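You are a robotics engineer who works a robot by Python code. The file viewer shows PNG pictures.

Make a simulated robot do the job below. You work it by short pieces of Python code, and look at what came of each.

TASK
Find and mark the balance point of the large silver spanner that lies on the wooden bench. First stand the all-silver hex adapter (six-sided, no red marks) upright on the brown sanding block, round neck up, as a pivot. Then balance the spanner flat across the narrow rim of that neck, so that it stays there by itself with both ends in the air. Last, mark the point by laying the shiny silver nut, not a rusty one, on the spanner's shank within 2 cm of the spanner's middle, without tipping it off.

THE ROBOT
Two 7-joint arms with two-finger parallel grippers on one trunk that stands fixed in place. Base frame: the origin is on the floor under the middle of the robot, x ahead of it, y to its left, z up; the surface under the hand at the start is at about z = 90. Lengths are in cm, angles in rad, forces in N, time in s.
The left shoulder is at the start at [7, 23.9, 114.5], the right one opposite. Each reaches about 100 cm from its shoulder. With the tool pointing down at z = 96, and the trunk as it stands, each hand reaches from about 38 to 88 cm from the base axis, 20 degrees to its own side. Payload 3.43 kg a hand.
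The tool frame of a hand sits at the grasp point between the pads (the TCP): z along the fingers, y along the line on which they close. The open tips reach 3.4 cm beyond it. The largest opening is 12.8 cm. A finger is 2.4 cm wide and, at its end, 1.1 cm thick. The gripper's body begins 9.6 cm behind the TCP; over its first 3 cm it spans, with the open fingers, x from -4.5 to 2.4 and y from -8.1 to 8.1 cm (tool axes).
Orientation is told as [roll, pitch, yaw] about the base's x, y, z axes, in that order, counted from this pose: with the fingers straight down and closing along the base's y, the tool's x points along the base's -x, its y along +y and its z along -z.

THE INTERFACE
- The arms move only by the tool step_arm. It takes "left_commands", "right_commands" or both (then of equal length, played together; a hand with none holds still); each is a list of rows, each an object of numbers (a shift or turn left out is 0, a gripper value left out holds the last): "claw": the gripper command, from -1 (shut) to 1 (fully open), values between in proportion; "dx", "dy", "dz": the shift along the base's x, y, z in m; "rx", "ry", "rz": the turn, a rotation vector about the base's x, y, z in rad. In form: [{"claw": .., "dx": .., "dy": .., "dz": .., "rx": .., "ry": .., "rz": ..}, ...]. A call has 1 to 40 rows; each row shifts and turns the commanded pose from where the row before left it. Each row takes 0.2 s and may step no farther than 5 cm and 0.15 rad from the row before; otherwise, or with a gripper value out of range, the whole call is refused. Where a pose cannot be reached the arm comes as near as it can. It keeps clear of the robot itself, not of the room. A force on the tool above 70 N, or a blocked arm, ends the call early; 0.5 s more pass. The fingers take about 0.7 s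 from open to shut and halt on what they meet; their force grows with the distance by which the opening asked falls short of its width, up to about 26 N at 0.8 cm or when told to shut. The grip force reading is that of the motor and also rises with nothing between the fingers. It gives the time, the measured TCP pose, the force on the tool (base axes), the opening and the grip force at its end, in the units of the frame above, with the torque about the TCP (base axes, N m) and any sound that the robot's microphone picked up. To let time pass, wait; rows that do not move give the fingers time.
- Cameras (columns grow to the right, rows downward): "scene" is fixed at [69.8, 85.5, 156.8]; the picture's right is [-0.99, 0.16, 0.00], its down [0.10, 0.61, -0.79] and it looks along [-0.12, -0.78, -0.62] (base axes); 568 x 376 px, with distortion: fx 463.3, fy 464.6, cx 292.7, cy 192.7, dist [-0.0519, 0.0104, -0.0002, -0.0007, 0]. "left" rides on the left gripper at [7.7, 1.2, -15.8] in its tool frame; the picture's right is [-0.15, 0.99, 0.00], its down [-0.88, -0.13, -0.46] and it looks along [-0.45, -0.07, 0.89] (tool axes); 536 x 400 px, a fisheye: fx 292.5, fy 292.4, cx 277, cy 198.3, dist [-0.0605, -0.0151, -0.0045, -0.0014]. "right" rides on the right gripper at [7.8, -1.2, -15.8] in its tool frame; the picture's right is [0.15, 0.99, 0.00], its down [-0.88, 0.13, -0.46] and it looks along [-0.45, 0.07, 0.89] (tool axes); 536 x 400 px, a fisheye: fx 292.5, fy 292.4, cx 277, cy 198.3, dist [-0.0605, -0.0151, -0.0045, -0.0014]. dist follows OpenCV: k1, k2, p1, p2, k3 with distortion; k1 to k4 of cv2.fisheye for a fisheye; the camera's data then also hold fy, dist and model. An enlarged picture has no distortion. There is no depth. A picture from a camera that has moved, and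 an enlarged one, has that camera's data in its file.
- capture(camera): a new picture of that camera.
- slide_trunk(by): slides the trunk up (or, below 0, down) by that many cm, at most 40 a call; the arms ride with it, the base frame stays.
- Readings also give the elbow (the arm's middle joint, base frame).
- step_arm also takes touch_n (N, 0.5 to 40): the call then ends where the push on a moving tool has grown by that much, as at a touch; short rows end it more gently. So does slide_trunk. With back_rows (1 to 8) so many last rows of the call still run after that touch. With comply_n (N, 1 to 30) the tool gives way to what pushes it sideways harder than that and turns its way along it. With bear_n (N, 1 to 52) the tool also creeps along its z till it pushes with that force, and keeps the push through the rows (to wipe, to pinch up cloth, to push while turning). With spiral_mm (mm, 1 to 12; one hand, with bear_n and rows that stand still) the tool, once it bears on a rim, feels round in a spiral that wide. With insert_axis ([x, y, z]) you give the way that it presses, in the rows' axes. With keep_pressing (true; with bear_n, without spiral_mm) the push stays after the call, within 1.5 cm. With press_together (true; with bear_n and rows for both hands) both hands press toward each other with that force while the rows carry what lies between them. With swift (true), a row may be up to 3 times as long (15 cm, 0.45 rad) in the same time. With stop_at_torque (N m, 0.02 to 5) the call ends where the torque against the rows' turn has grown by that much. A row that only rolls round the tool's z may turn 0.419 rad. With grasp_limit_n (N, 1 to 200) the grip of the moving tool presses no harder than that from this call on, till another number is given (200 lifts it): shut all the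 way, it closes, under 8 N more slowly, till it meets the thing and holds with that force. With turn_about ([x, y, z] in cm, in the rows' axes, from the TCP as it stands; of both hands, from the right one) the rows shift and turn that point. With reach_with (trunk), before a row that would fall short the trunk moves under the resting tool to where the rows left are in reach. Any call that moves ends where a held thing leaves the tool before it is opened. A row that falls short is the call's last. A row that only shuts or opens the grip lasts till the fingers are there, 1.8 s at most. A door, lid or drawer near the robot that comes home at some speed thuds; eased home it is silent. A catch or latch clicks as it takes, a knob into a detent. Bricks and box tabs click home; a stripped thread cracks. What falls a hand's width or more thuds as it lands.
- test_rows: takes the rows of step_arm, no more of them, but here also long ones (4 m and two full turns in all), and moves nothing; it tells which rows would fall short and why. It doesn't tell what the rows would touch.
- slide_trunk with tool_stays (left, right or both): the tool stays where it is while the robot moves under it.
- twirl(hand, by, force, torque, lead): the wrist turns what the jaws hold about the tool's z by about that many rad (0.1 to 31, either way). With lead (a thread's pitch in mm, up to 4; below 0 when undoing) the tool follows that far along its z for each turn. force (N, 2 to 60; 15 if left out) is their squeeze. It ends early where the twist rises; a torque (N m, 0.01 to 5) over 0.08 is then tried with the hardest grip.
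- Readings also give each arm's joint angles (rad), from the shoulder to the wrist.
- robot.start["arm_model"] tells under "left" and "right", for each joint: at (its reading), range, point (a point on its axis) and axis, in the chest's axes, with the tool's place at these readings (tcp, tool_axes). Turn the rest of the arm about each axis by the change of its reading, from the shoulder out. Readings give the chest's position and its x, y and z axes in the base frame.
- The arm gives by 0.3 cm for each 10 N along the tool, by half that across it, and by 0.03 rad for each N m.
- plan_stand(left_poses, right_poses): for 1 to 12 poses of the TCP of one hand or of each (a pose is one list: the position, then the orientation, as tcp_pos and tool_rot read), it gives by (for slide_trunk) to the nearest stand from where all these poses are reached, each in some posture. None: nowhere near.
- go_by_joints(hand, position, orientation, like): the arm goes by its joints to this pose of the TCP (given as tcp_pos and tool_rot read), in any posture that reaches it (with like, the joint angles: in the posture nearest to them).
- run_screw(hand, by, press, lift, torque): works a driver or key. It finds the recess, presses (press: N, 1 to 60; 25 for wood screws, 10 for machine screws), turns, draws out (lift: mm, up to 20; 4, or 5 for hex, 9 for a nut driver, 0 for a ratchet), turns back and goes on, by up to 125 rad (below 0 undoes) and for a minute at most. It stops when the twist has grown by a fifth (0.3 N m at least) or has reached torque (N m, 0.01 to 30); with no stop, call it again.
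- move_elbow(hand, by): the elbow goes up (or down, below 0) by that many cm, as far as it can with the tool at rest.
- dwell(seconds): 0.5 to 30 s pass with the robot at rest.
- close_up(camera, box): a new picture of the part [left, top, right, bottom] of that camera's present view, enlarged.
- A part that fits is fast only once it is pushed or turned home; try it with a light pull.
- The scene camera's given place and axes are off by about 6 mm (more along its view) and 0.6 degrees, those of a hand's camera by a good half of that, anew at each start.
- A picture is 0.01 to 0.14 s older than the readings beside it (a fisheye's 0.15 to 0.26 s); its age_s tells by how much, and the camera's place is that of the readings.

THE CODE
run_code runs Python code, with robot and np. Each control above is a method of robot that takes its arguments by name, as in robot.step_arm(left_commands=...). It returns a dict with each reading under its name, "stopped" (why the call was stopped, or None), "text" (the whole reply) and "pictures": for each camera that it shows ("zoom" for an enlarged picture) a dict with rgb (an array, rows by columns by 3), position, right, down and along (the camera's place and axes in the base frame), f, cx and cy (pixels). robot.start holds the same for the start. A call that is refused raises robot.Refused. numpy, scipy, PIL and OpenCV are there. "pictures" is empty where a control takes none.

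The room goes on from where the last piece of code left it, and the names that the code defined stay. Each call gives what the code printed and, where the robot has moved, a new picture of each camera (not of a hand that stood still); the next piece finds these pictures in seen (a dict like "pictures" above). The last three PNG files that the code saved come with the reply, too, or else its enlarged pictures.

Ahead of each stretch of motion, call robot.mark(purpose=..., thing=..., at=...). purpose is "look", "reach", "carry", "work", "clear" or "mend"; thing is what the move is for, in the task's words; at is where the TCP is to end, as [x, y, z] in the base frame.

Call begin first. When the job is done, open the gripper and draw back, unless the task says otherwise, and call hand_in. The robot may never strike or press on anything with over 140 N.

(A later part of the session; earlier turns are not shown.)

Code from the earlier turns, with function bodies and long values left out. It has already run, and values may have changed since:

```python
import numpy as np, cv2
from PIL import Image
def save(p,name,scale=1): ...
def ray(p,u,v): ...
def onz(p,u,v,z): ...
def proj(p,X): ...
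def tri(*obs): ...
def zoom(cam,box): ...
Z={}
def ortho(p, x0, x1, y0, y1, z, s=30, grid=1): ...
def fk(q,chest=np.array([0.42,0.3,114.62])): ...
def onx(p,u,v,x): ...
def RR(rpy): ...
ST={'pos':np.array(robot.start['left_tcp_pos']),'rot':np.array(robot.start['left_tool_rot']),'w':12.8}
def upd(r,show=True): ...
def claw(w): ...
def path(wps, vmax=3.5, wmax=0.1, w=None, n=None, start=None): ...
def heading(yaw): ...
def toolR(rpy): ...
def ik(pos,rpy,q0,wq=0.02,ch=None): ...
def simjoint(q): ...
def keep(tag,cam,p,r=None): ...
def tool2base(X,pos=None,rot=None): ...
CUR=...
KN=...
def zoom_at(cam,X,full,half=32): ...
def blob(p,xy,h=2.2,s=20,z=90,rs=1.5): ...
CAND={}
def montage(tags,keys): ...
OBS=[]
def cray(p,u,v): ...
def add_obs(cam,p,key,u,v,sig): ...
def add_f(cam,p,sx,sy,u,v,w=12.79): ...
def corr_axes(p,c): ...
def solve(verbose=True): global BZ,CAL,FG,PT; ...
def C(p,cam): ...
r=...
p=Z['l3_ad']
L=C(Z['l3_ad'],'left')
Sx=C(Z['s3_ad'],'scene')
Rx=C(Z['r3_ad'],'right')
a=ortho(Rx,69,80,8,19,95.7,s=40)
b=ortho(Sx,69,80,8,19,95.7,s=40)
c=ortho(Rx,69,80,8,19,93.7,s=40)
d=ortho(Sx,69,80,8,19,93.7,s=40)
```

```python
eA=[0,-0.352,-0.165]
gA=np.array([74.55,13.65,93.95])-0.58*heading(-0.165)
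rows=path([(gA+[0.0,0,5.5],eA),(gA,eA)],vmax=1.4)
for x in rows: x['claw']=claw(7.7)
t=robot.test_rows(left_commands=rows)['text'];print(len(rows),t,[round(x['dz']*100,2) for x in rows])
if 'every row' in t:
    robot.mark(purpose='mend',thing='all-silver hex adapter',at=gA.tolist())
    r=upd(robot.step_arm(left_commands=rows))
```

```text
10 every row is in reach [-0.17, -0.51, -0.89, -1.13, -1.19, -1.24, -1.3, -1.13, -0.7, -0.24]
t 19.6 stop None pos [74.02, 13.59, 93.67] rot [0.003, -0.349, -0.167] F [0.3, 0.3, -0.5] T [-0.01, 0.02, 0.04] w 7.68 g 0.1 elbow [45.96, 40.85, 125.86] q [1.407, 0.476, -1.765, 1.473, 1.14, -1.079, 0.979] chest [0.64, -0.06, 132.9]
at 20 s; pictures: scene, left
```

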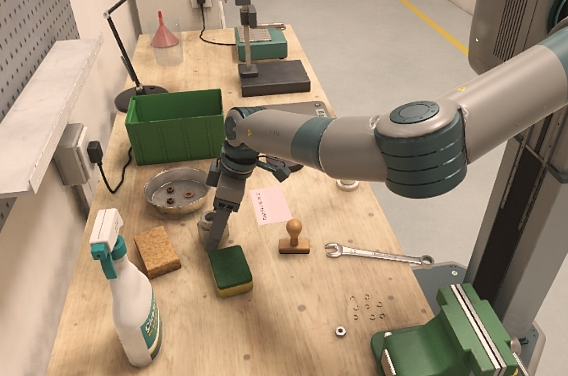

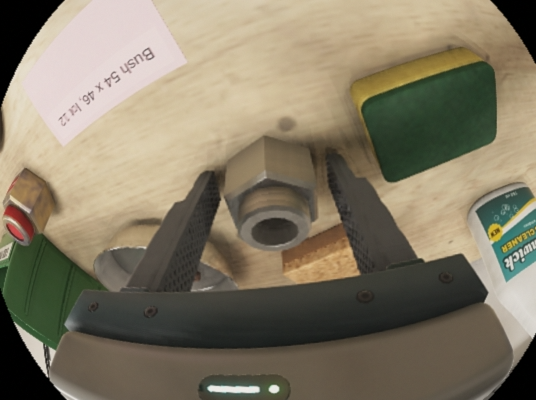

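```python
robot.mark(purpose='mend',thing='all-silver hex adapter',at=[74.0,13.6,94.8])
r=upd(robot.step_arm(left_commands=[{'claw':-1}]))
za=zoom('left',[195,110,355,270])
r=upd(robot.step_arm(left_commands=[{'claw':-1,'dz':0.003},{'claw':-1,'dz':0.005},{'claw':-1,'dz':0.004}]+[{'claw':-1}]*5))
zb=zoom('left',[195,110,355,270])
print(r['text'])
Image.fromarray(np.hstack([za['rgb'],zb['rgb']])).save('o1.png')
```

```text
t 20.5 stop None pos [74.02, 13.59, 93.69] rot [0.004, -0.348, -0.165] F [0.6, -0.3, -0.1] T [-0.03, -0.08, 0.1] w 5.53 g 26.0 elbow [45.96, 40.85, 125.86] q [1.407, 0.476, -1.765, 1.471, 1.141, -1.079, 0.977] chest [0.62, -0.05, 132.9]
t 22.2 stop None pos [73.88, 13.8, 94.92] rot [-0.001, -0.351, -0.165] F [0.6, -0.9, -8.2] T [0.02, 0.05, 0.03] w 5.53 g 26.2 elbow [46.01, 41.02, 126.56] q [1.422, 0.485, -1.752, 1.491, 1.152, -1.098, 0.977] chest [0.75, 0.06, 132.98]
time_s: 22.2
left_tcp_pos: [73.88, 13.8, 94.92]
left_tool_rot: [-0.001, -0.351, -0.165]
left_wrist_force: [0.6, -0.9, -8.2]
left_mean force: [-0.33, 0.16, -8.18]
left_torque: [0.02, 0.05, 0.03]
left_gripper_width: 5.53
left_grasp_force: 26.2
left_joint angles: [1.422, 0.485, -1.752, 1.491, 1.152, -1.098, 0.977]
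left_elbow: [46.01, 41.02, 126.56]
right_tcp_pos: [65.14, 1.09, 137.96]
right_tool_rot: [-0.002, 0.003, 0.001]
right_wrist_force: [-0.9, 1.1, -0.2]
right_mean force: [0.13, -0.06, -0.05]
right_torque: [0.02, -0.01, 0.02]
right_gripper_width: 12.79
right_grasp_force: 0.1
right_joint angles: [1.895, 0.086, -1.272, 1.096, -1.417, 1.998, -2.049]
right_elbow: [47.26, -24.4, 147.63]
left joints allow a turn about the tool's z of: [4.014, -3.142]
trunk travel left (down, up): [-81.0, 13.0]
chest position: [0.75, 0.06, 132.98]
chest axes: [[1.0, 0.0, -0.0059], [0.0, 1.0, -0.001], [0.0059, 0.001, 1.0]]
at 22 s; pictures: scene, left, o1.png
```

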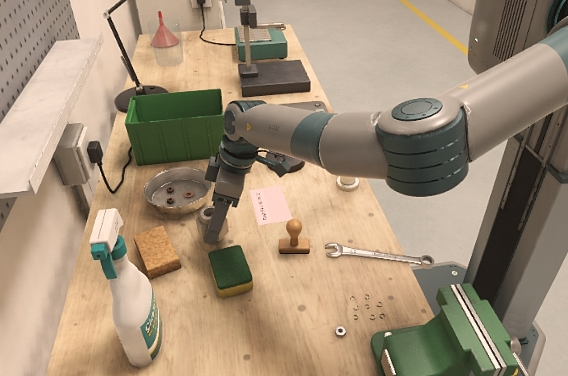

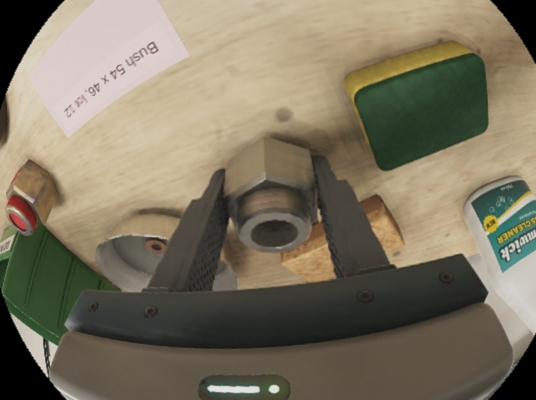

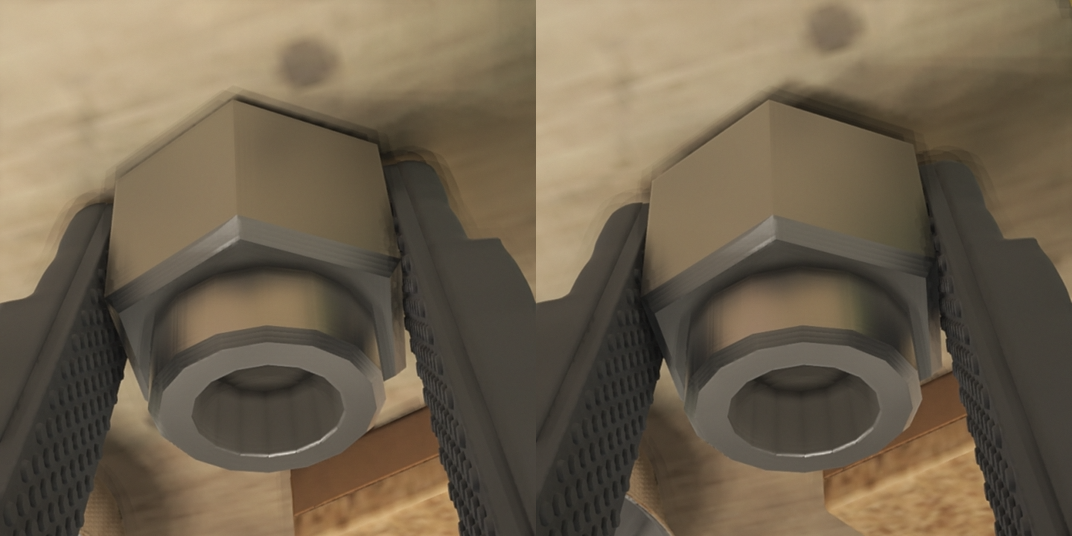

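```python
eP=[0,-0.349,-0.17]
pP=np.array([85.5,17.5,97.3])
rows=path([([75.5,14.3,97.0],[0,-0.35,-0.166]),([79,15.4,97.9],[0,-0.35,-0.168]),(pP,eP)],vmax=1.6)
for x in rows: x['claw']=-1
t=robot.test_rows(left_commands=rows)['text'];print(len(rows),t)
if 'every row' in t:
    robot.mark(purpose='carry',thing='all-silver hex adapter',at=[85.5,17.5,96.3])
    r=upd(robot.step_arm(left_commands=rows))
    zb=zoom('left',[175,90,375,290]);zs=zoom('scene',[115,195,205,285]);zr=zoom('right',[295,160,370,235])
```

```text
12 every row is in reach
t 25.7 stop None pos [85.53, 17.38, 97.3] rot [0.001, -0.351, -0.165] F [0.6, 0.0, -8.1] T [0.02, 0.07, -0.02] w 5.53 g 25.5 elbow [47.93, 34.99, 126.68] q [1.408, 0.333, -1.644, 0.935, 1.344, -1.065, 0.508] chest [0.8, 0.07, 133.57]
at 26 s; pictures: scene, left, 120_zoom.png, 121_zoom.png, 122_zoom.png
```

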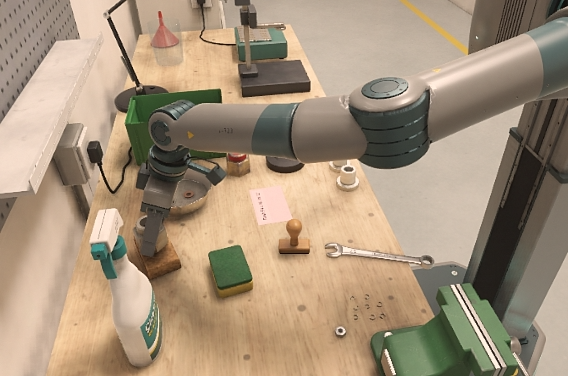

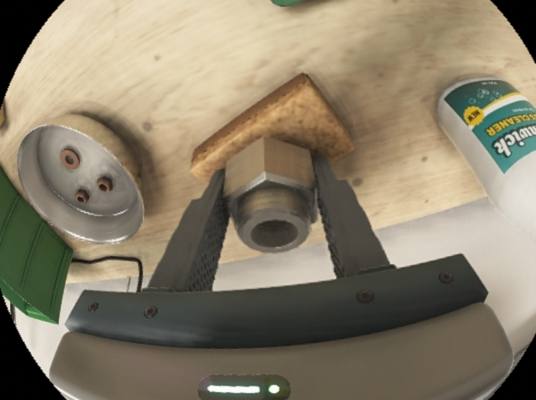

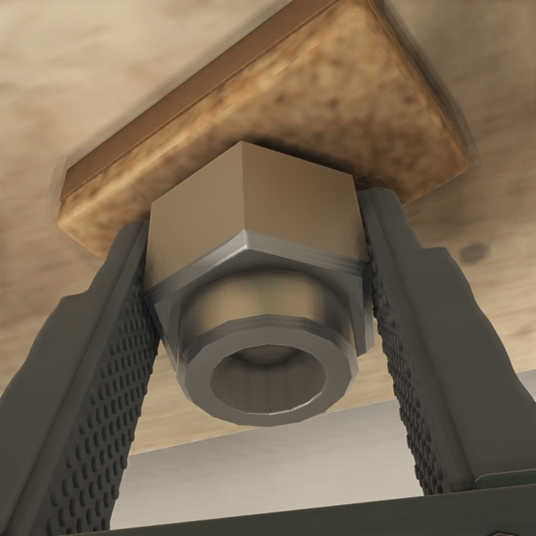

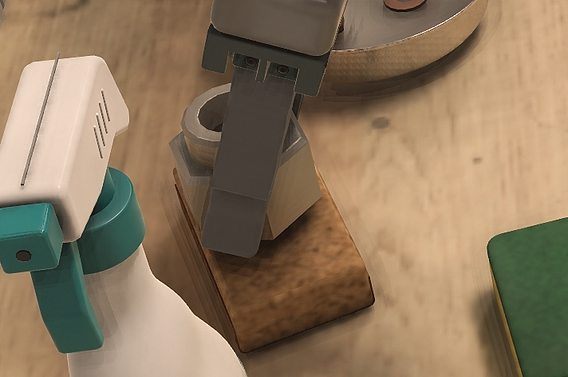

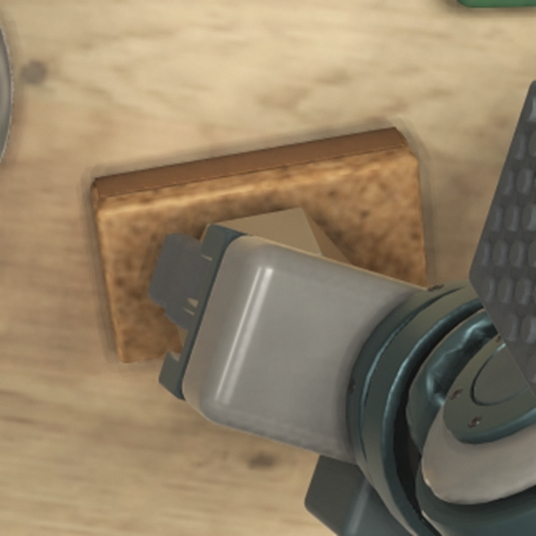

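```python
L=C(zb,'left')
print('corner',onz(L,240,142,93.8).round(2),onz(L,352,176,93.8).round(2),onz(L,151,207,93.8).round(2),'top',onz(L,268,378,99.3).round(2))
a=ortho(L,78,94,9,27,92.6,s=30)
ctr=onz(L,268,378,99.3)
for k in range(6):
    P=[ctr[:2]+3.2*np.array([np.cos(-0.165+j*np.pi/3),np.sin(-0.165+j*np.pi/3)]) for j in(k,k+1)]
    cv2.line(a,*[(int((27-q[1])*30),int((94-q[0])*30)) for q in P],(255,0,0),1)
Image.fromarray(a).save('o1.png')
```

```text
corner [83.24 17.8  93.8 ] [85.29 20.35 93.8 ] [84.48 14.72 93.8 ] top [86.14 17.41 99.3 ]
at 26 s; pictures: o1.png
```

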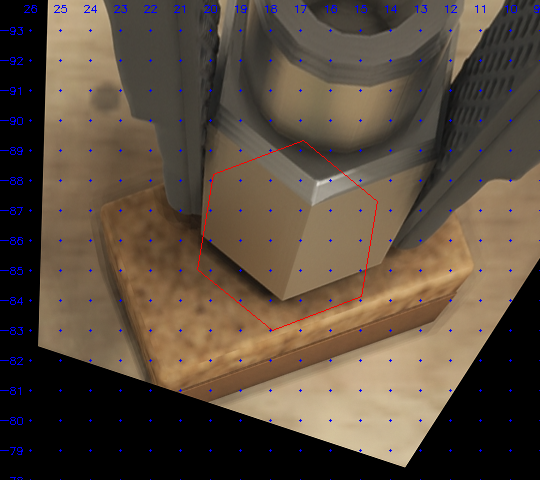

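```python
robot.mark(purpose='carry',thing='all-silver hex adapter',at=[85.45,17.38,96.2])
rows=[{'claw':-1,'dx':-0.0005,'dz':-0.003},{'claw':-1,'dx':-0.0005,'dz':-0.003}]+[{'claw':-1,'dz':-0.0015}]*8
r=upd(robot.step_arm(left_commands=rows,touch_n=5))
```

```text
t 27.6 stop stopped in row 7 (left hand): the force on the tool changed by as much as was asked; the commanded pose now lies on the row's line, as far along as the tool got pos [85.35, 17.48, 96.78] rot [0.001, -0.351, -0.165] F [0.7, 0.7, -5.3] T [0.04, 0.07, 0.01] w 5.53 g 26.2 elbow [47.77, 35.0, 126.11] q [1.398, 0.335, -1.641, 0.937, 1.335, -1.059, 0.511] chest [0.77, 0.06, 133.57]
at 28 s; pictures: scene, left
```

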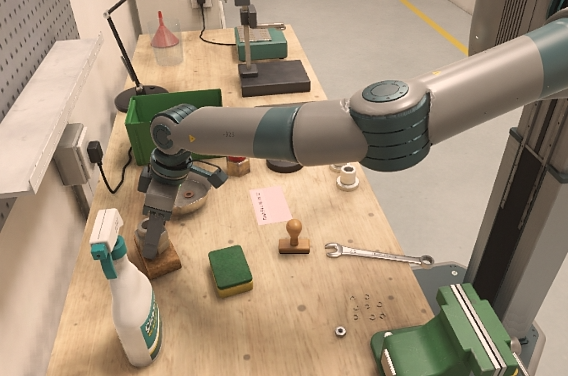

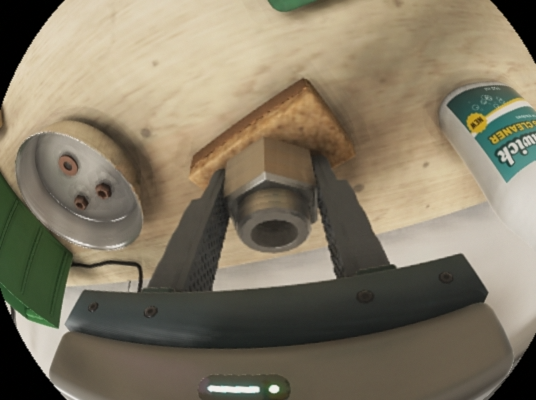

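```python
r=upd(robot.step_arm(left_commands=[{'claw':-1,'dz':-0.0015},{'claw':-1},{'claw':-1},{'claw':-1}]))
print(r['left_mean force'])
zb=zoom('left',[175,90,375,290]);zs=zoom('scene',[115,205,195,285])
```

```text
t 28.4 stop None pos [85.4, 17.48, 96.78] rot [0.001, -0.351, -0.165] F [-1.6, -0.3, -3.7] T [0.01, 0.09, -0.02] w 5.53 g 26.0 elbow [48.02, 34.74, 126.21] q [1.396, 0.332, -1.641, 0.93, 1.337, -1.058, 0.506] chest [0.74, 0.13, 133.62]
[-1.31, 0.42, -4.46]
at 28 s; pictures: scene, 127_zoom.png, 128_zoom.png
```

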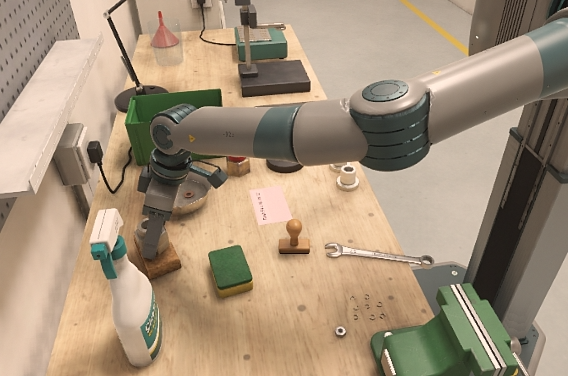

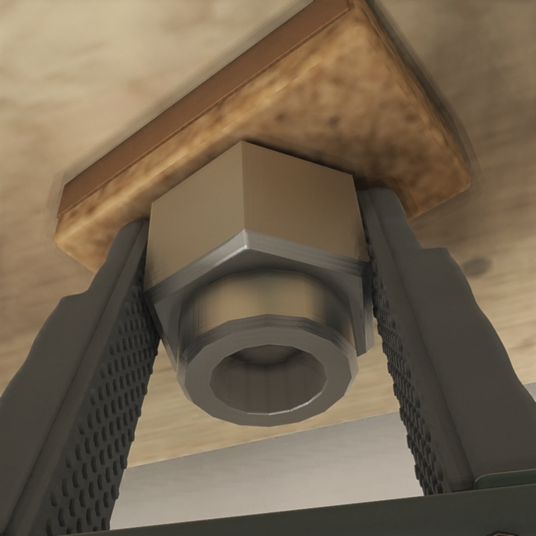

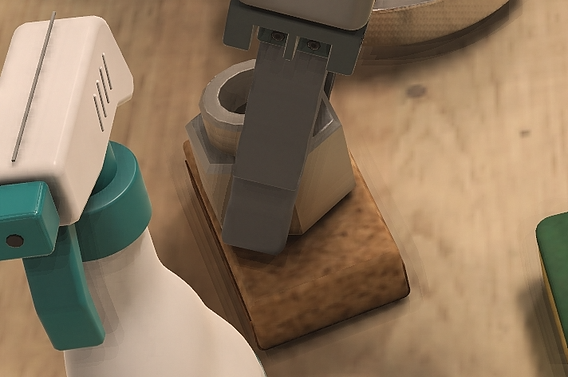

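```python
Ss=C(Z['s_sp2'],'scene');Ls=C(Z['l_sp'],'left');Ls1=C(Z['l1_sp'],'left')
Z['r_sp']=zoom('right',[362,0,432,70]);Rs=C(Z['r_sp'],'right')
def ortho_ax(p,c,yaw,s0,s1,hw,z,s=45,grid=True):
    # image: right = along heading, up = left of heading
    h=heading(yaw);n=np.array([-h[1],h[0],0])
    W=int((s1-s0)*s);H=int(2*hw*s)
    ss,nn=np.meshgrid(s0+(np.arange(W)+.5)/s,hw-(np.arange(H)+.5)/s)
    X=np.array([c[0],c[1],z])+ss.reshape(-1,1)*h+nn.reshape(-1,1)*n
    uv=proj(p,X).astype(np.float32)
    im=np.ascontiguousarray(cv2.remap(p['rgb'],uv[:,0].reshape(H,W),uv[:,1].reshape(H,W),cv2.INTER_CUBIC))
    if grid:
        for a in range(int(np.ceil(s0)),int(s1)+1):
            cv2.putText(im,str(a),(int((a-s0)*s)-5,10),0,0.35,(0,0,255),1)
            for b in range(-int(hw),int(hw)+1): cv2.circle(im,(int((a-s0)*s),int((hw-b)*s)),1,(255,0,0) if b==0 else (0,0,255),-1)
    return im
cS=np.array([42.7,24.9]);yS=-0.33
Image.fromarray(np.vstack([ortho_ax(p,cS,yS,-12,12,2.6,90.55) for p in (Ss,Ls,Ls1,Rs)])).save('o1.png')
```

```text
at 28 s; pictures: o1.png
```

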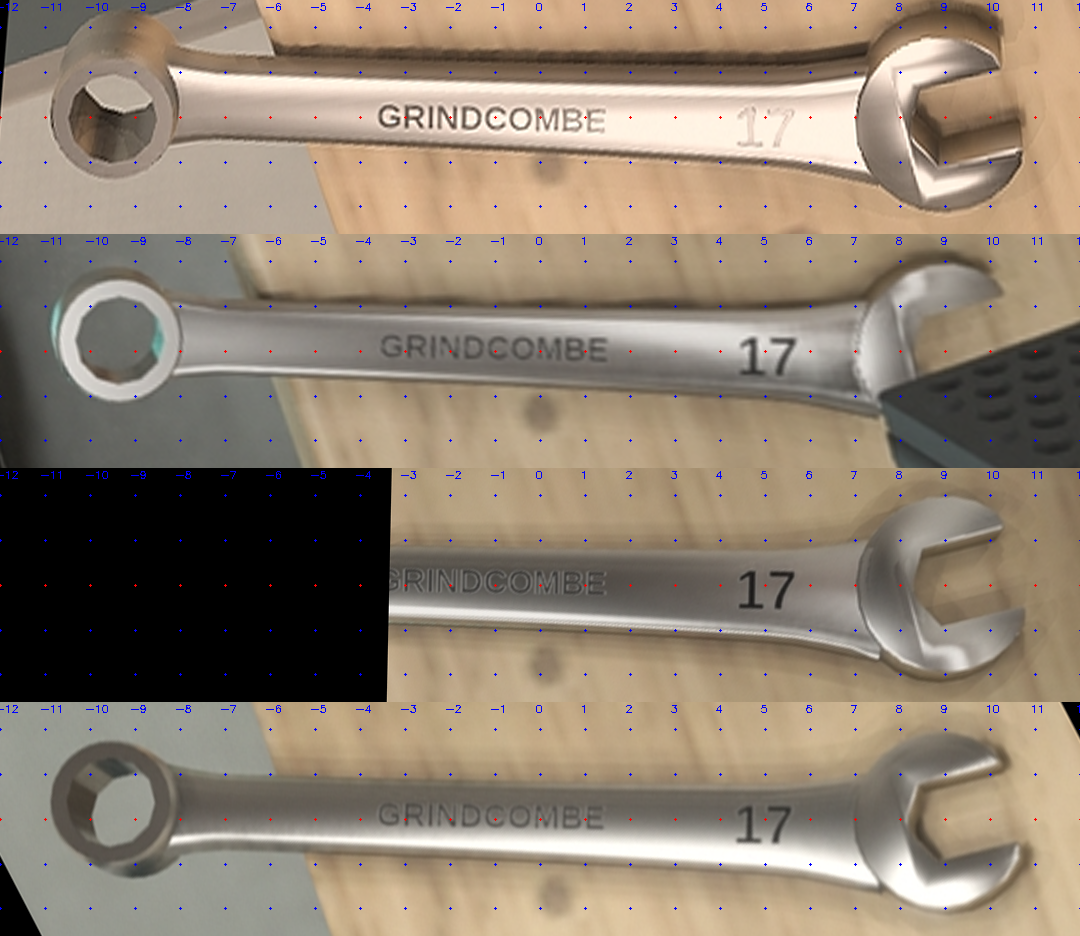

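```python
yS=-0.35;cS=np.array([42.72,24.95,0])   # s=0 on the shank's centre line
leanS=0.10;sG=-3.4
eS=[0,-leanS,yS]
tipS=cS+sG*heading(yS)
gS=tipS-3.2*np.sin(leanS)*heading(yS);gS[2]=97.0
print(gS)
p0=ST['pos'].copy();e0=ST['rot'].copy()
rows1=[{'claw':claw(6.2)},{'claw':claw(7.2)},{'claw':claw(8.2)}]
rows2=path([(p0+[-1.6,0.25,5.0],e0),(p0+[-6,1.2,9.3],[0,-0.32,-0.19]),([55,23.3,106.5],[0,-0.17,-0.3]),(gS+[1.2,-0.3,5.5],eS),(gS,eS)],vmax=3.6)
for i,x in enumerate(rows2): x['claw']=claw(np.interp(i,[0,7,13],[8.2,8.2,4.0]))
t=robot.test_rows(left_commands=rows1+rows2+[{'dz':-0.036}])['text'];print(len(rows2),t)
```

```text
[39.22603426 26.22539706 97.        ]
19 every row is in reach
at 28 s; pictures: scene
```

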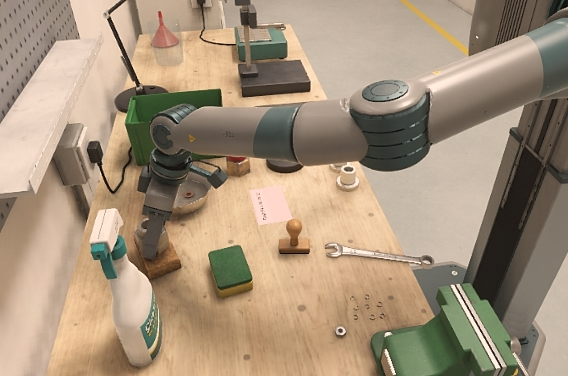

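```python
robot.mark(purpose='clear',thing='all-silver hex adapter',at=(p0+[-6,1.2,9.3]).tolist())
r=upd(robot.step_arm(left_commands=rows1))
robot.mark(purpose='reach',thing='large silver spanner',at=gS.tolist())
r=upd(robot.step_arm(left_commands=rows2))
```

```text
t 30.6 stop None pos [85.32, 17.43, 96.78] rot [-0.002, -0.346, -0.165] F [0.8, 1.0, -0.8] T [-0.01, -0.01, -0.01] w 8.26 g 0.0 elbow [47.92, 34.7, 125.97] q [1.395, 0.332, -1.637, 0.93, 1.339, -1.059, 0.504] chest [0.69, 0.12, 133.62]
t 35.6 stop None pos [39.38, 26.04, 96.71] rot [-0.005, -0.095, -0.355] F [-1.2, 0.0, 0.2] T [-0.01, 0.02, 0.0] w 4.04 g 0.0 elbow [30.77, 59.17, 127.83] q [1.37, 1.035, -1.829, 2.466, 1.075, -1.346, 1.145] chest [0.49, 0.19, 133.39]
at 36 s; pictures: scene, left
```

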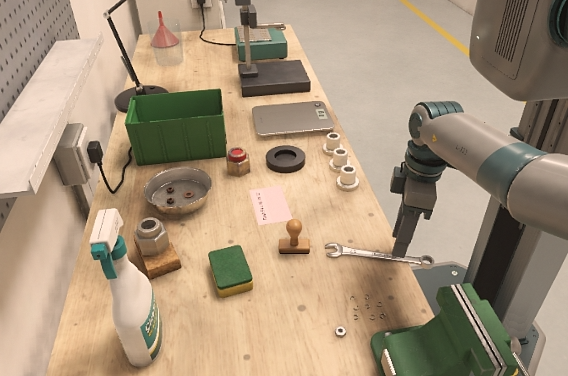

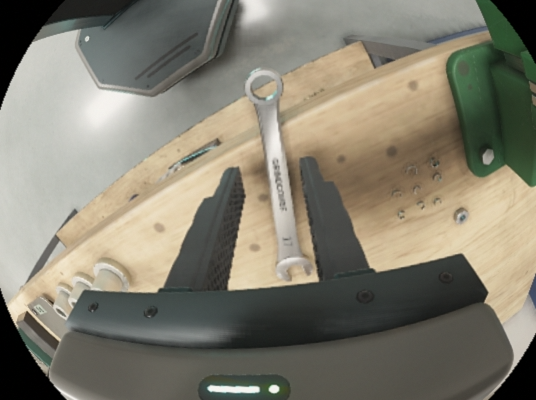

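```python
CUR['left']=seen['left'];CUR['scene']=seen['scene'];CUR['right']=robot.capture(camera='right')['pictures']['right']
ims=[]
for k in ['K2','K3','K10','K4','K8']:
    p=zoom_at('left',PT[k],CUR['left']);Xb,im=blob(p,KN[k],rs=0.9);CAND['L4',k]=(p,Xb);ims.append(cv2.resize(im,(150,150)))
    print(k,onz(C(p,'left'),*proj(p,Xb)[0],BZ).round(2),PT[k].round(2))
Z['l4_sp']=zoom('left',[170,62,390,282]);Z['l4_c']=zoom('left',[225,120,325,220]);Z['l4_nut']=zoom_at('left',[54.4,41,90.5],CUR['left'])
Z['s4_ad']=zoom('scene',[115,205,195,285]);Z['r4_ad']=zoom('right',[300,160,370,230])
Image.fromarray(np.hstack(ims)).save('o1.png')
Image.fromarray(np.vstack([ortho_ax(C(Z[k],'left'),cS,yS,-12,12,2.6,90.5) for k in ('l4_sp','l4_c')])).save('o2.png')
Image.fromarray(np.hstack([Z['r4_ad']['rgb'][:377],Z['s4_ad']['rgb']])).save('o3.png')
```

```text
K2 [43.89 35.4  90.03] [43.54 35.23 90.03]
K3 [39.04 39.25 90.03] [38.78 39.09 90.03]
K10 [42.99 31.05 90.03] [42.21 30.88 90.03]
K4 [47.28 19.85 90.03] [46.98 19.73 90.03]
K8 [40.66 12.51 90.03] [40.36 12.39 90.03]
at 36 s; pictures: o1.png, o2.png, o3.png
```

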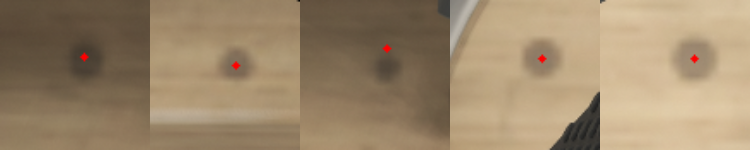

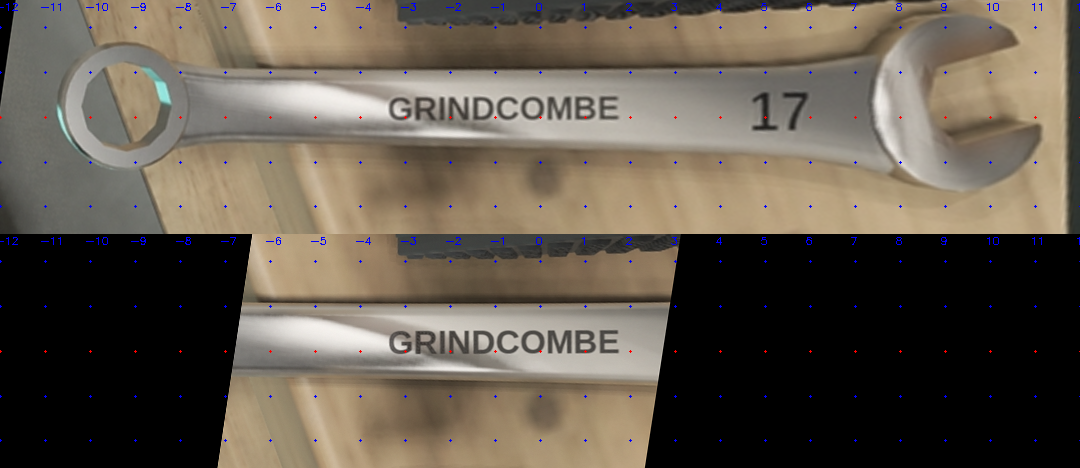

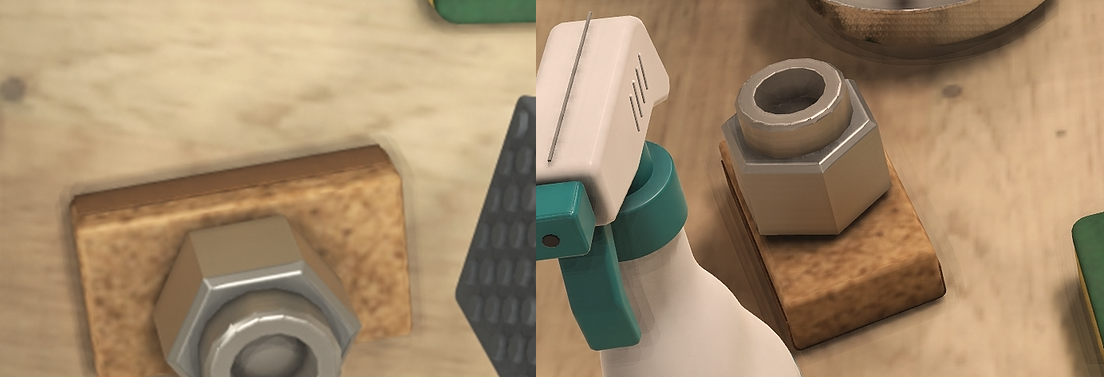

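```python
robot.mark(purpose='reach',thing='large silver spanner',at=[39.5,26.37,93.55])
c3=claw(3.2)
rows=[dict(claw=c3,dx=0.0004,dy=0.0011,dz=-0.005,rx=0.002),dict(claw=c3,dx=0.0004,dy=0.0011,dz=-0.008,rx=0.002),dict(claw=c3,dx=0.0004,dy=0.0011,dz=-0.008),dict(claw=c3,dz=-0.004)]+[dict(claw=c3,dz=-0.001)]*12
r=upd(robot.step_arm(left_commands=rows,touch_n=2.5))
Z['l5']=zoom('left',[215,105,335,225]);Z['s5']=zoom('scene',[365,220,445,285])
```

```text
t 39.1 stop stopped in row 14 (left hand): the force on the tool changed by as much as was asked; the commanded pose now lies on the row's line, as far along as the tool got pos [39.41, 26.33, 93.48] rot [0.003, -0.092, -0.356] F [0.8, 0.2, 0.7] T [0.0, -0.01, 0.0] w 3.23 g 0.0 elbow [30.84, 58.89, 125.72] q [1.3, 1.026, -1.852, 2.423, 0.991, -1.316, 1.136] chest [0.5, 0.19, 133.39]
at 39 s; pictures: scene, left, 148_zoom.png, 149_zoom.png
```

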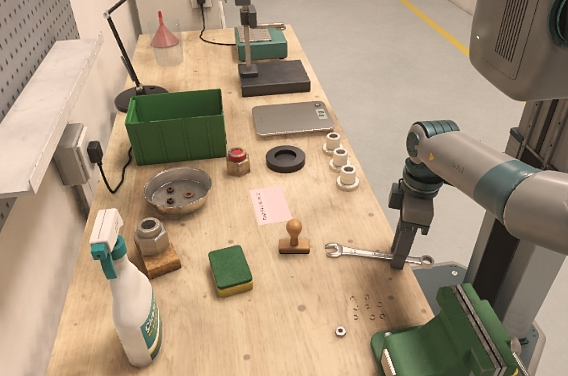

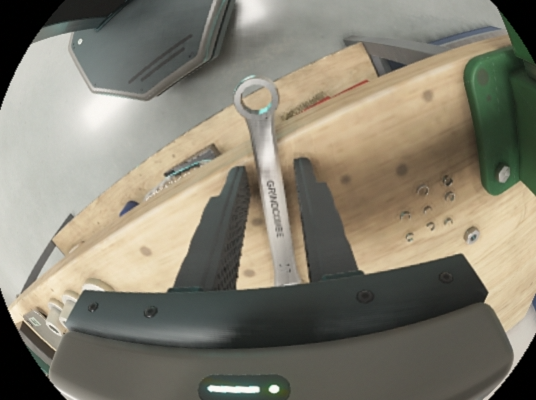

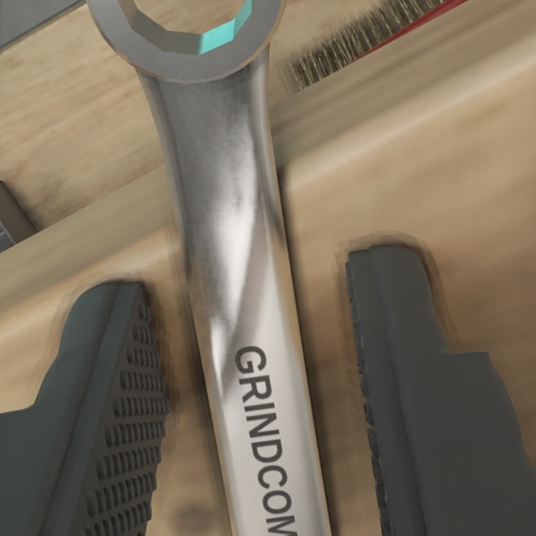

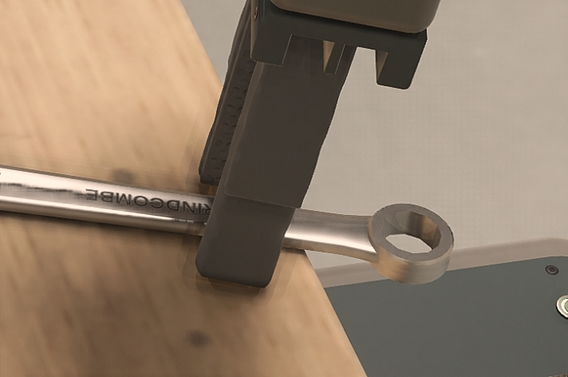

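```python
robot.mark(purpose='reach',thing='large silver spanner',at=[39.41,26.33,93.5])
r=upd(robot.step_arm(left_commands=[{'claw':claw(2.2)},{'claw':claw(1.4)},{'claw':-1},{'claw':-1}]))
Z['l6a']=zoom('left',[170,62,390,282]);Z['s6a']=zoom('scene',[316,215,446,290]);R6a=r
robot.mark(purpose='carry',thing='large silver spanner',at=[39.41,26.33,95.0])
r=upd(robot.step_arm(left_commands=[{'claw':-1,'dz':d} for d in(0.002,0.004,0.005,0.004)]+[{'claw':-1}]*4))
print(r['left_mean force'])
Z['l6b']=zoom('left',[170,62,390,282]);Z['s6b']=zoom('scene',[316,215,446,290])
Image.fromarray(np.hstack([Z['l6a']['rgb'],Z['l6b']['rgb']])).save('o1.png')
Image.fromarray(np.hstack([Z['s6a']['rgb'],Z['s6b']['rgb']])).save('o2.png')
```

```text
t 40.1 stop None pos [39.37, 26.37, 93.48] rot [-0.001, -0.094, -0.356] F [0.0, -0.1, 0.3] T [-0.07, -0.12, 0.0] w 1.7 g 23.2 elbow [30.73, 59.14, 125.79] q [1.3, 1.03, -1.852, 2.421, 0.993, -1.312, 1.133] chest [0.5, 0.2, 133.39]
t 41.8 stop None pos [39.33, 26.4, 94.89] rot [-0.001, -0.092, -0.356] F [0.0, -0.3, -1.1] T [-0.01, 0.03, 0.02] w 1.65 g 24.1 elbow [30.6, 59.1, 126.78] q [1.326, 1.037, -1.834, 2.442, 1.031, -1.333, 1.131] chest [0.5, 0.2, 133.39]
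[-0.02, 0.52, -1.25]
at 42 s; pictures: scene, left, o1.png, o2.png
```

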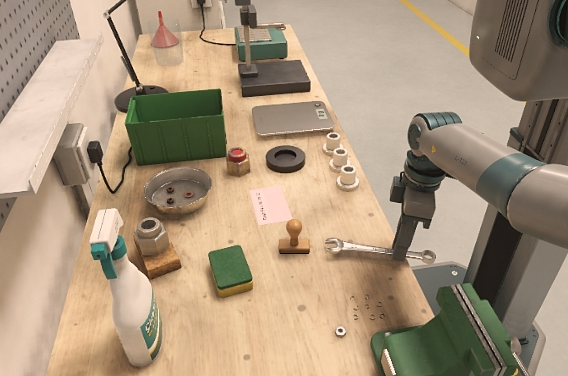

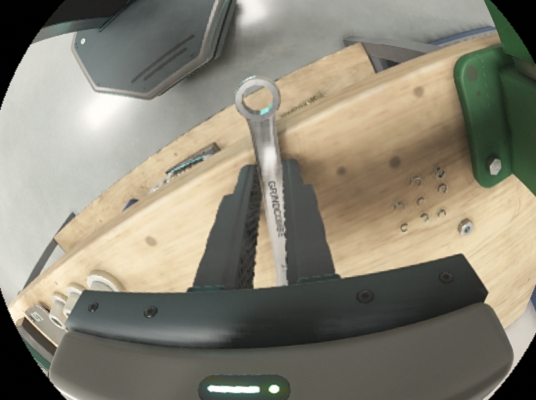

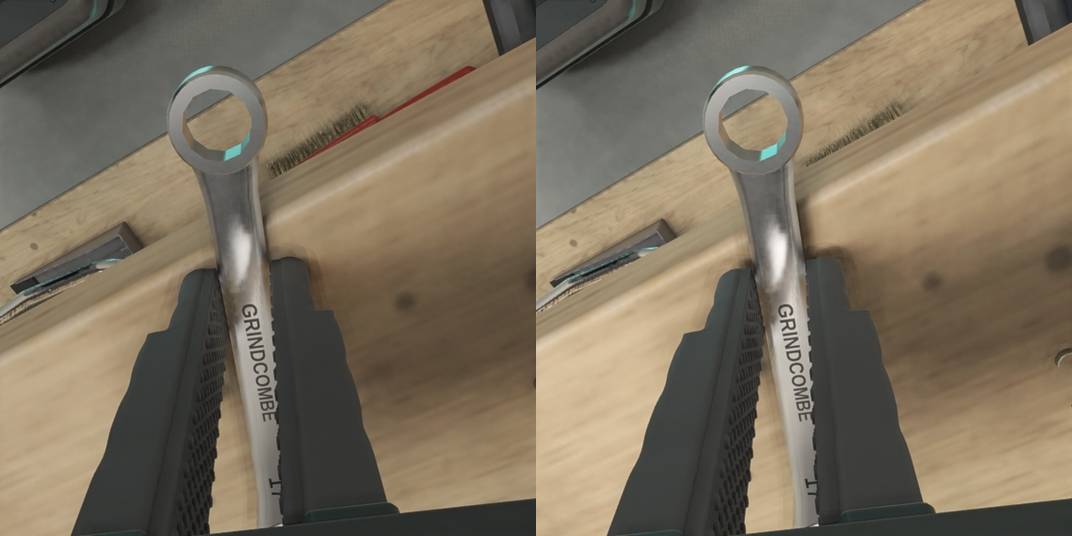

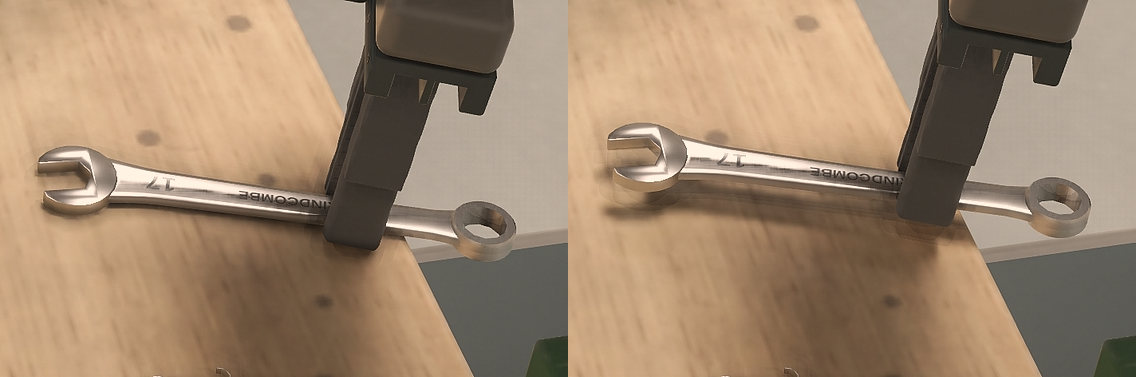

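```python
FF=[];TT=[]
for i in range(8):
    r=upd(robot.dwell(seconds=0.5),False);FF.append(r.get('left_mean force',r['left_wrist_force']));TT.append(r['left_torque'])
FF=np.array(FF);TT=np.array(TT);print(FF.mean(0).round(2),FF.std(0).round(2),TT.mean(0).round(3),TT.std(0).round(3));print(r['text'][:400])
h=heading(ST['rot'][2]);n=np.array([-h[1],h[0],0])
print('lever cm',100*(TT.mean(0)@n)/-FF.mean(0)[2])
Z['l6c']=zoom('left',[170,62,390,282])
L=C(Z['l6c'],'left');tc=ST['pos']
Image.fromarray(ortho_ax(L,tc,ST['rot'][2],-8,16,2.6,tc[2]-2.98)).save('o1.png')
Z['r4_ad']=zoom('right',[300,165,370,235]);Z['s4_ad']=zoom('scene',[120,205,190,270])
a=ortho(C(Z['r4_ad'],'right'),81,91,12.5,22.5,98.7,s=50);b=ortho(C(Z['s4_ad'],'scene'),81,91,12.5,22.5,98.7,s=50)
Image.fromarray(np.hstack([a,b])).save('o2.png')
```

```text
[ 0.09 -0.02 -1.3 ] [0.17 0.28 0.14] [0.014 0.056 0.004] [0.019 0.012 0.017]
time_s: 45.9
left_tcp_pos: [39.29, 26.43, 94.85]
left_tool_rot: [-0.001, -0.097, -0.356]
left_wrist_force: [0.8, -0.3, -1.7]
left_mean force: [0.14, -0.25, -1.4]
left_torque: [0.01, 0.04, -0.01]
left_gripper_width: 1.65
left_grasp_force: 24.0
left_joint angles: [1.323, 1.04, -1.834, 2.445, 1.023, -1.332, 1.134]
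left_elbow: [30.41, 59.03, 126.72]
right_tcp_pos: [65.08, 1.12, 138.01]
right_tool_rot:
lever cm 4.411527857286919
at 46 s; pictures: scene, o1.png, o2.png
```

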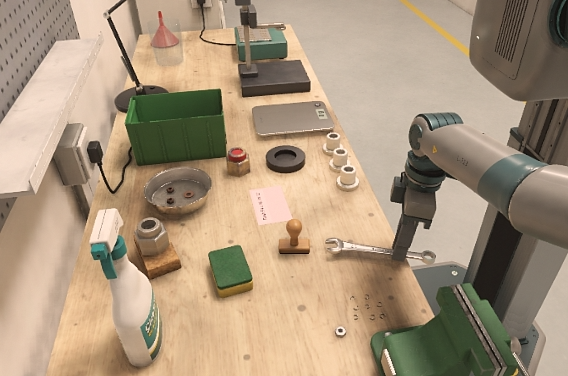

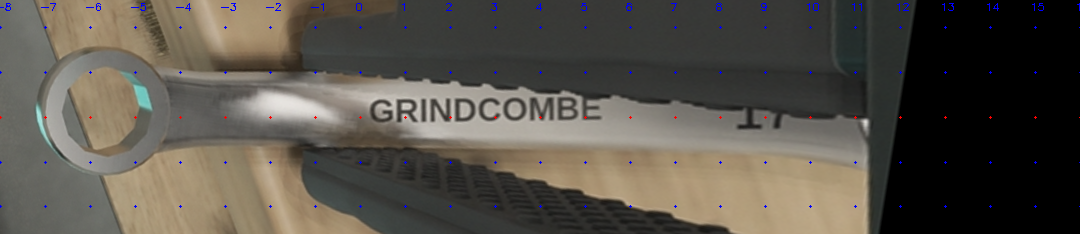

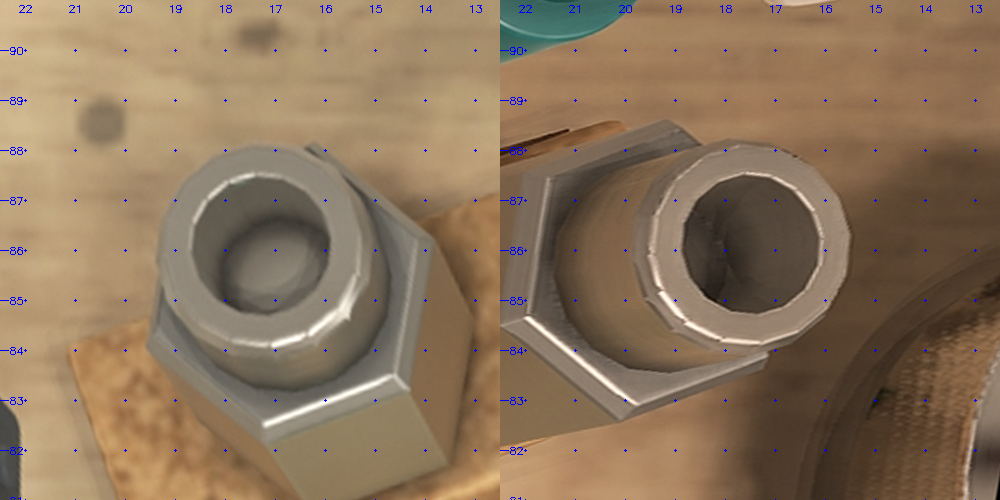

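```python
yP=-0.10;eSP=[0,-0.092,yP]
PIV=np.array([86.13,17.35,98.68])
hov=PIV-4.4*heading(yP);hov[2]=103.5
rows=path([([40.0,26.2,98.5],[0,-0.094,-0.356]),([41.8,25.7,102.3],[0,-0.094,-0.35]),([48,24.2,104.3],[0,-0.094,-0.31]),([70,19.3,104.3],[0,-0.093,-0.14]),(hov,eSP)],vmax=2.3)
for x in rows: x['claw']=-1
t=robot.test_rows(left_commands=rows+[{'dz':-0.016}])['text'];print(len(rows),t,hov)
if 'every row' in t:
    robot.mark(purpose='carry',thing='large silver spanner',at=[float(hov[0]),float(hov[1]),102.1])
    r=upd(robot.step_arm(left_commands=rows))
    Z['l7']=zoom('left',[170,62,390,282]);Z['s7']=zoom('scene',[85,180,225,275]);Z['r7']=zoom('right',[295,140,395,240])
```

```text
25 every row is in reach [ 81.75198167  17.78926703 103.5       ]
t 51.4 stop None pos [81.88, 17.73, 103.61] rot [0.004, -0.09, -0.102] F [-0.2, 0.3, -1.7] T [-0.03, 0.08, 0.02] w 1.65 g 23.6 elbow [48.99, 33.17, 130.52] q [1.494, 0.286, -1.599, 0.843, 1.503, -1.4, 0.463] chest [0.75, 0.15, 133.79]
at 51 s; pictures: scene, left, 172_zoom.png, 173_zoom.png, 174_zoom.png
```

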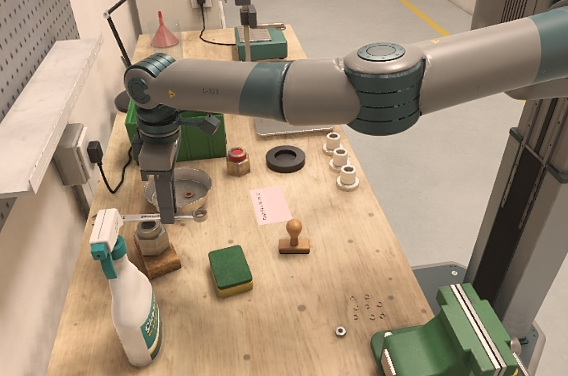

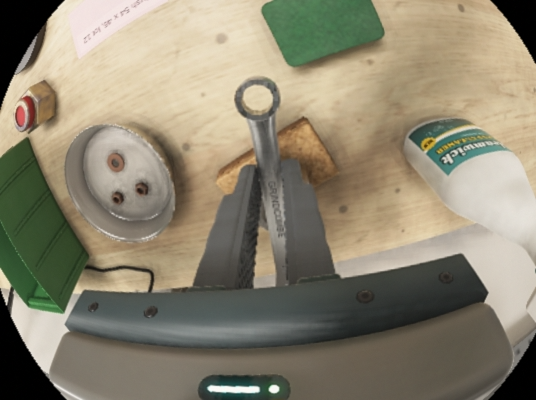

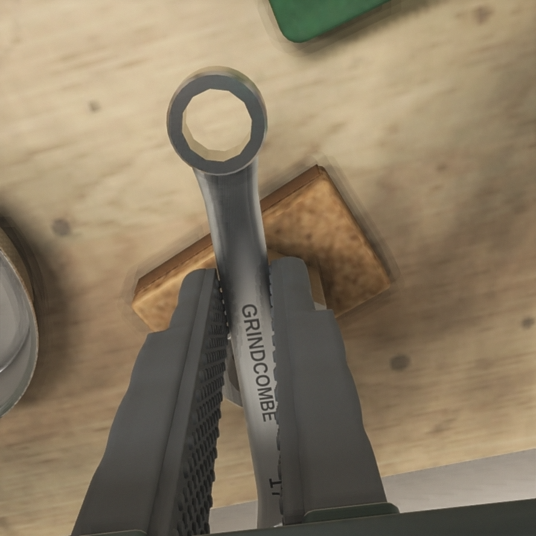

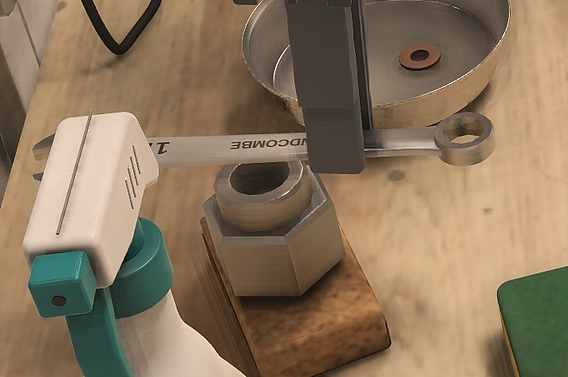

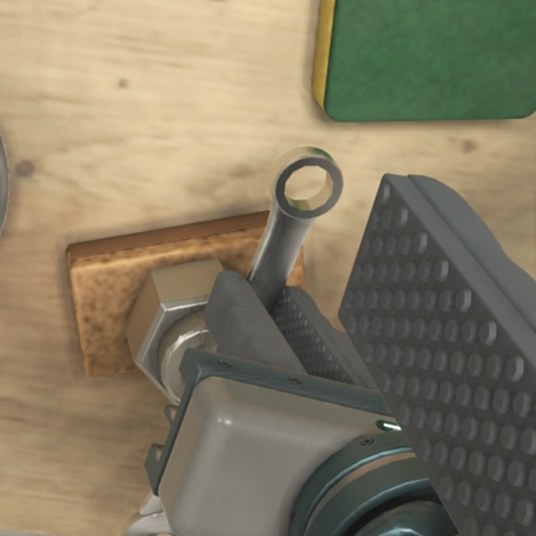

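```python
Sx=C(Z['s7'],'scene');Rx=C(Z['r7'],'right');L=C(Z['l7'],'left')
ring,e=tri((Sx,465,127),(Rx,308,185));print('ring',ring,e,'left view',onz(L,217,125,ring[2]).round(2))
print('pivot',tri((C(Z['s4_ad'],'scene'),*proj(C(Z['s4_ad'],'scene'),[86.15,17.47,98.7])[0]),(C(Z['r4_ad'],'right'),*proj(C(Z['r4_ad'],'right'),[86.13,17.27,98.7])[0])))
print('pivot now (scene)',onz(Sx,261,178,98.65).round(2))
Z['s7b']=zoom('scene',[120,195,190,260])
zt=ST['pos'][2]-2.98
Image.fromarray(np.vstack([ortho_ax(C(Z['s7b'],'scene'),PIV,yP,-12,12,2.6,zt),ortho_ax(Rx,PIV,yP,-12,12,2.6,zt),ortho_ax(L,PIV,yP,-12,12,2.6,zt),ortho_ax(C(Z['s7b'],'scene'),PIV,yP,-12,12,2.6,98.65)])).save('o1.png')
```

```text
ring [ 76.11  18.37 100.96] [0.04, 0.04] left view [ 76.19  18.6  100.96]
pivot (array([86.19, 17.31, 98.57]), [0.01, 0.01])
pivot now (scene) [86.03 17.68 98.65]
at 51 s; pictures: o1.png
```

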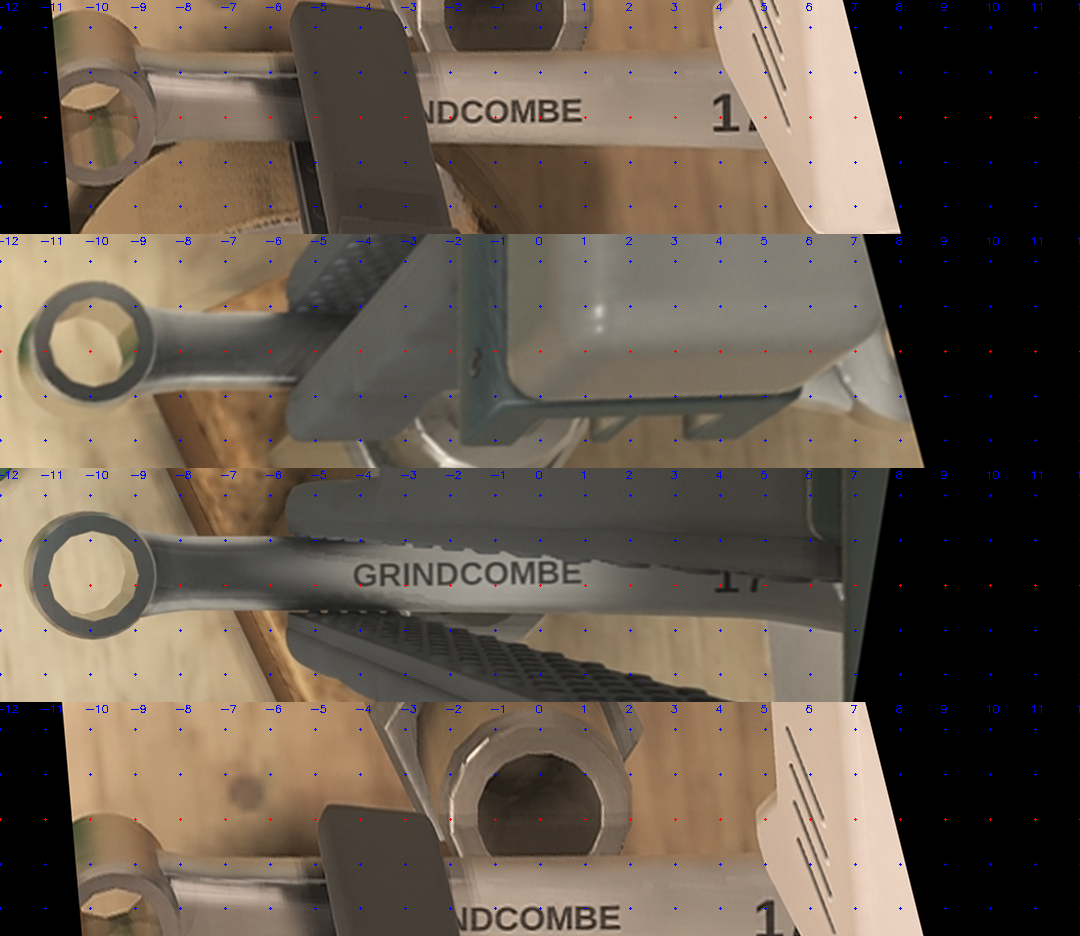

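```python
robot.mark(purpose='carry',thing='large silver spanner',at=[81.83,17.63,102.05])
rows=[dict(claw=-1,dx=-0.0003,dy=-0.0005,dz=-0.004,rx=-0.002),dict(claw=-1,dx=-0.0003,dy=-0.0005,dz=-0.005,rx=-0.001),dict(claw=-1,dz=-0.002)]+[dict(claw=-1,dz=-0.0006)]*15
r=upd(robot.step_arm(left_commands=rows,touch_n=1.3))
Z['l8']=zoom('left',[170,62,390,282]);Z['s8']=zoom('scene',[85,185,225,275])
```

```text
t 54.5 stop stopped in row 13 (left hand): the force on the tool changed by as much as was asked; the commanded pose now lies on the row's line, as far along as the tool got pos [81.84, 17.63, 102.04] rot [0.004, -0.09, -0.102] F [0.0, -0.1, -1.3] T [0.0, 0.04, 0.0] w 1.65 g 24.1 elbow [49.14, 32.59, 129.73] q [1.471, 0.281, -1.595, 0.834, 1.491, -1.384, 0.463] chest [0.75, 0.14, 133.78]
at 54 s; pictures: scene, left, 178_zoom.png, 179_zoom.png
```

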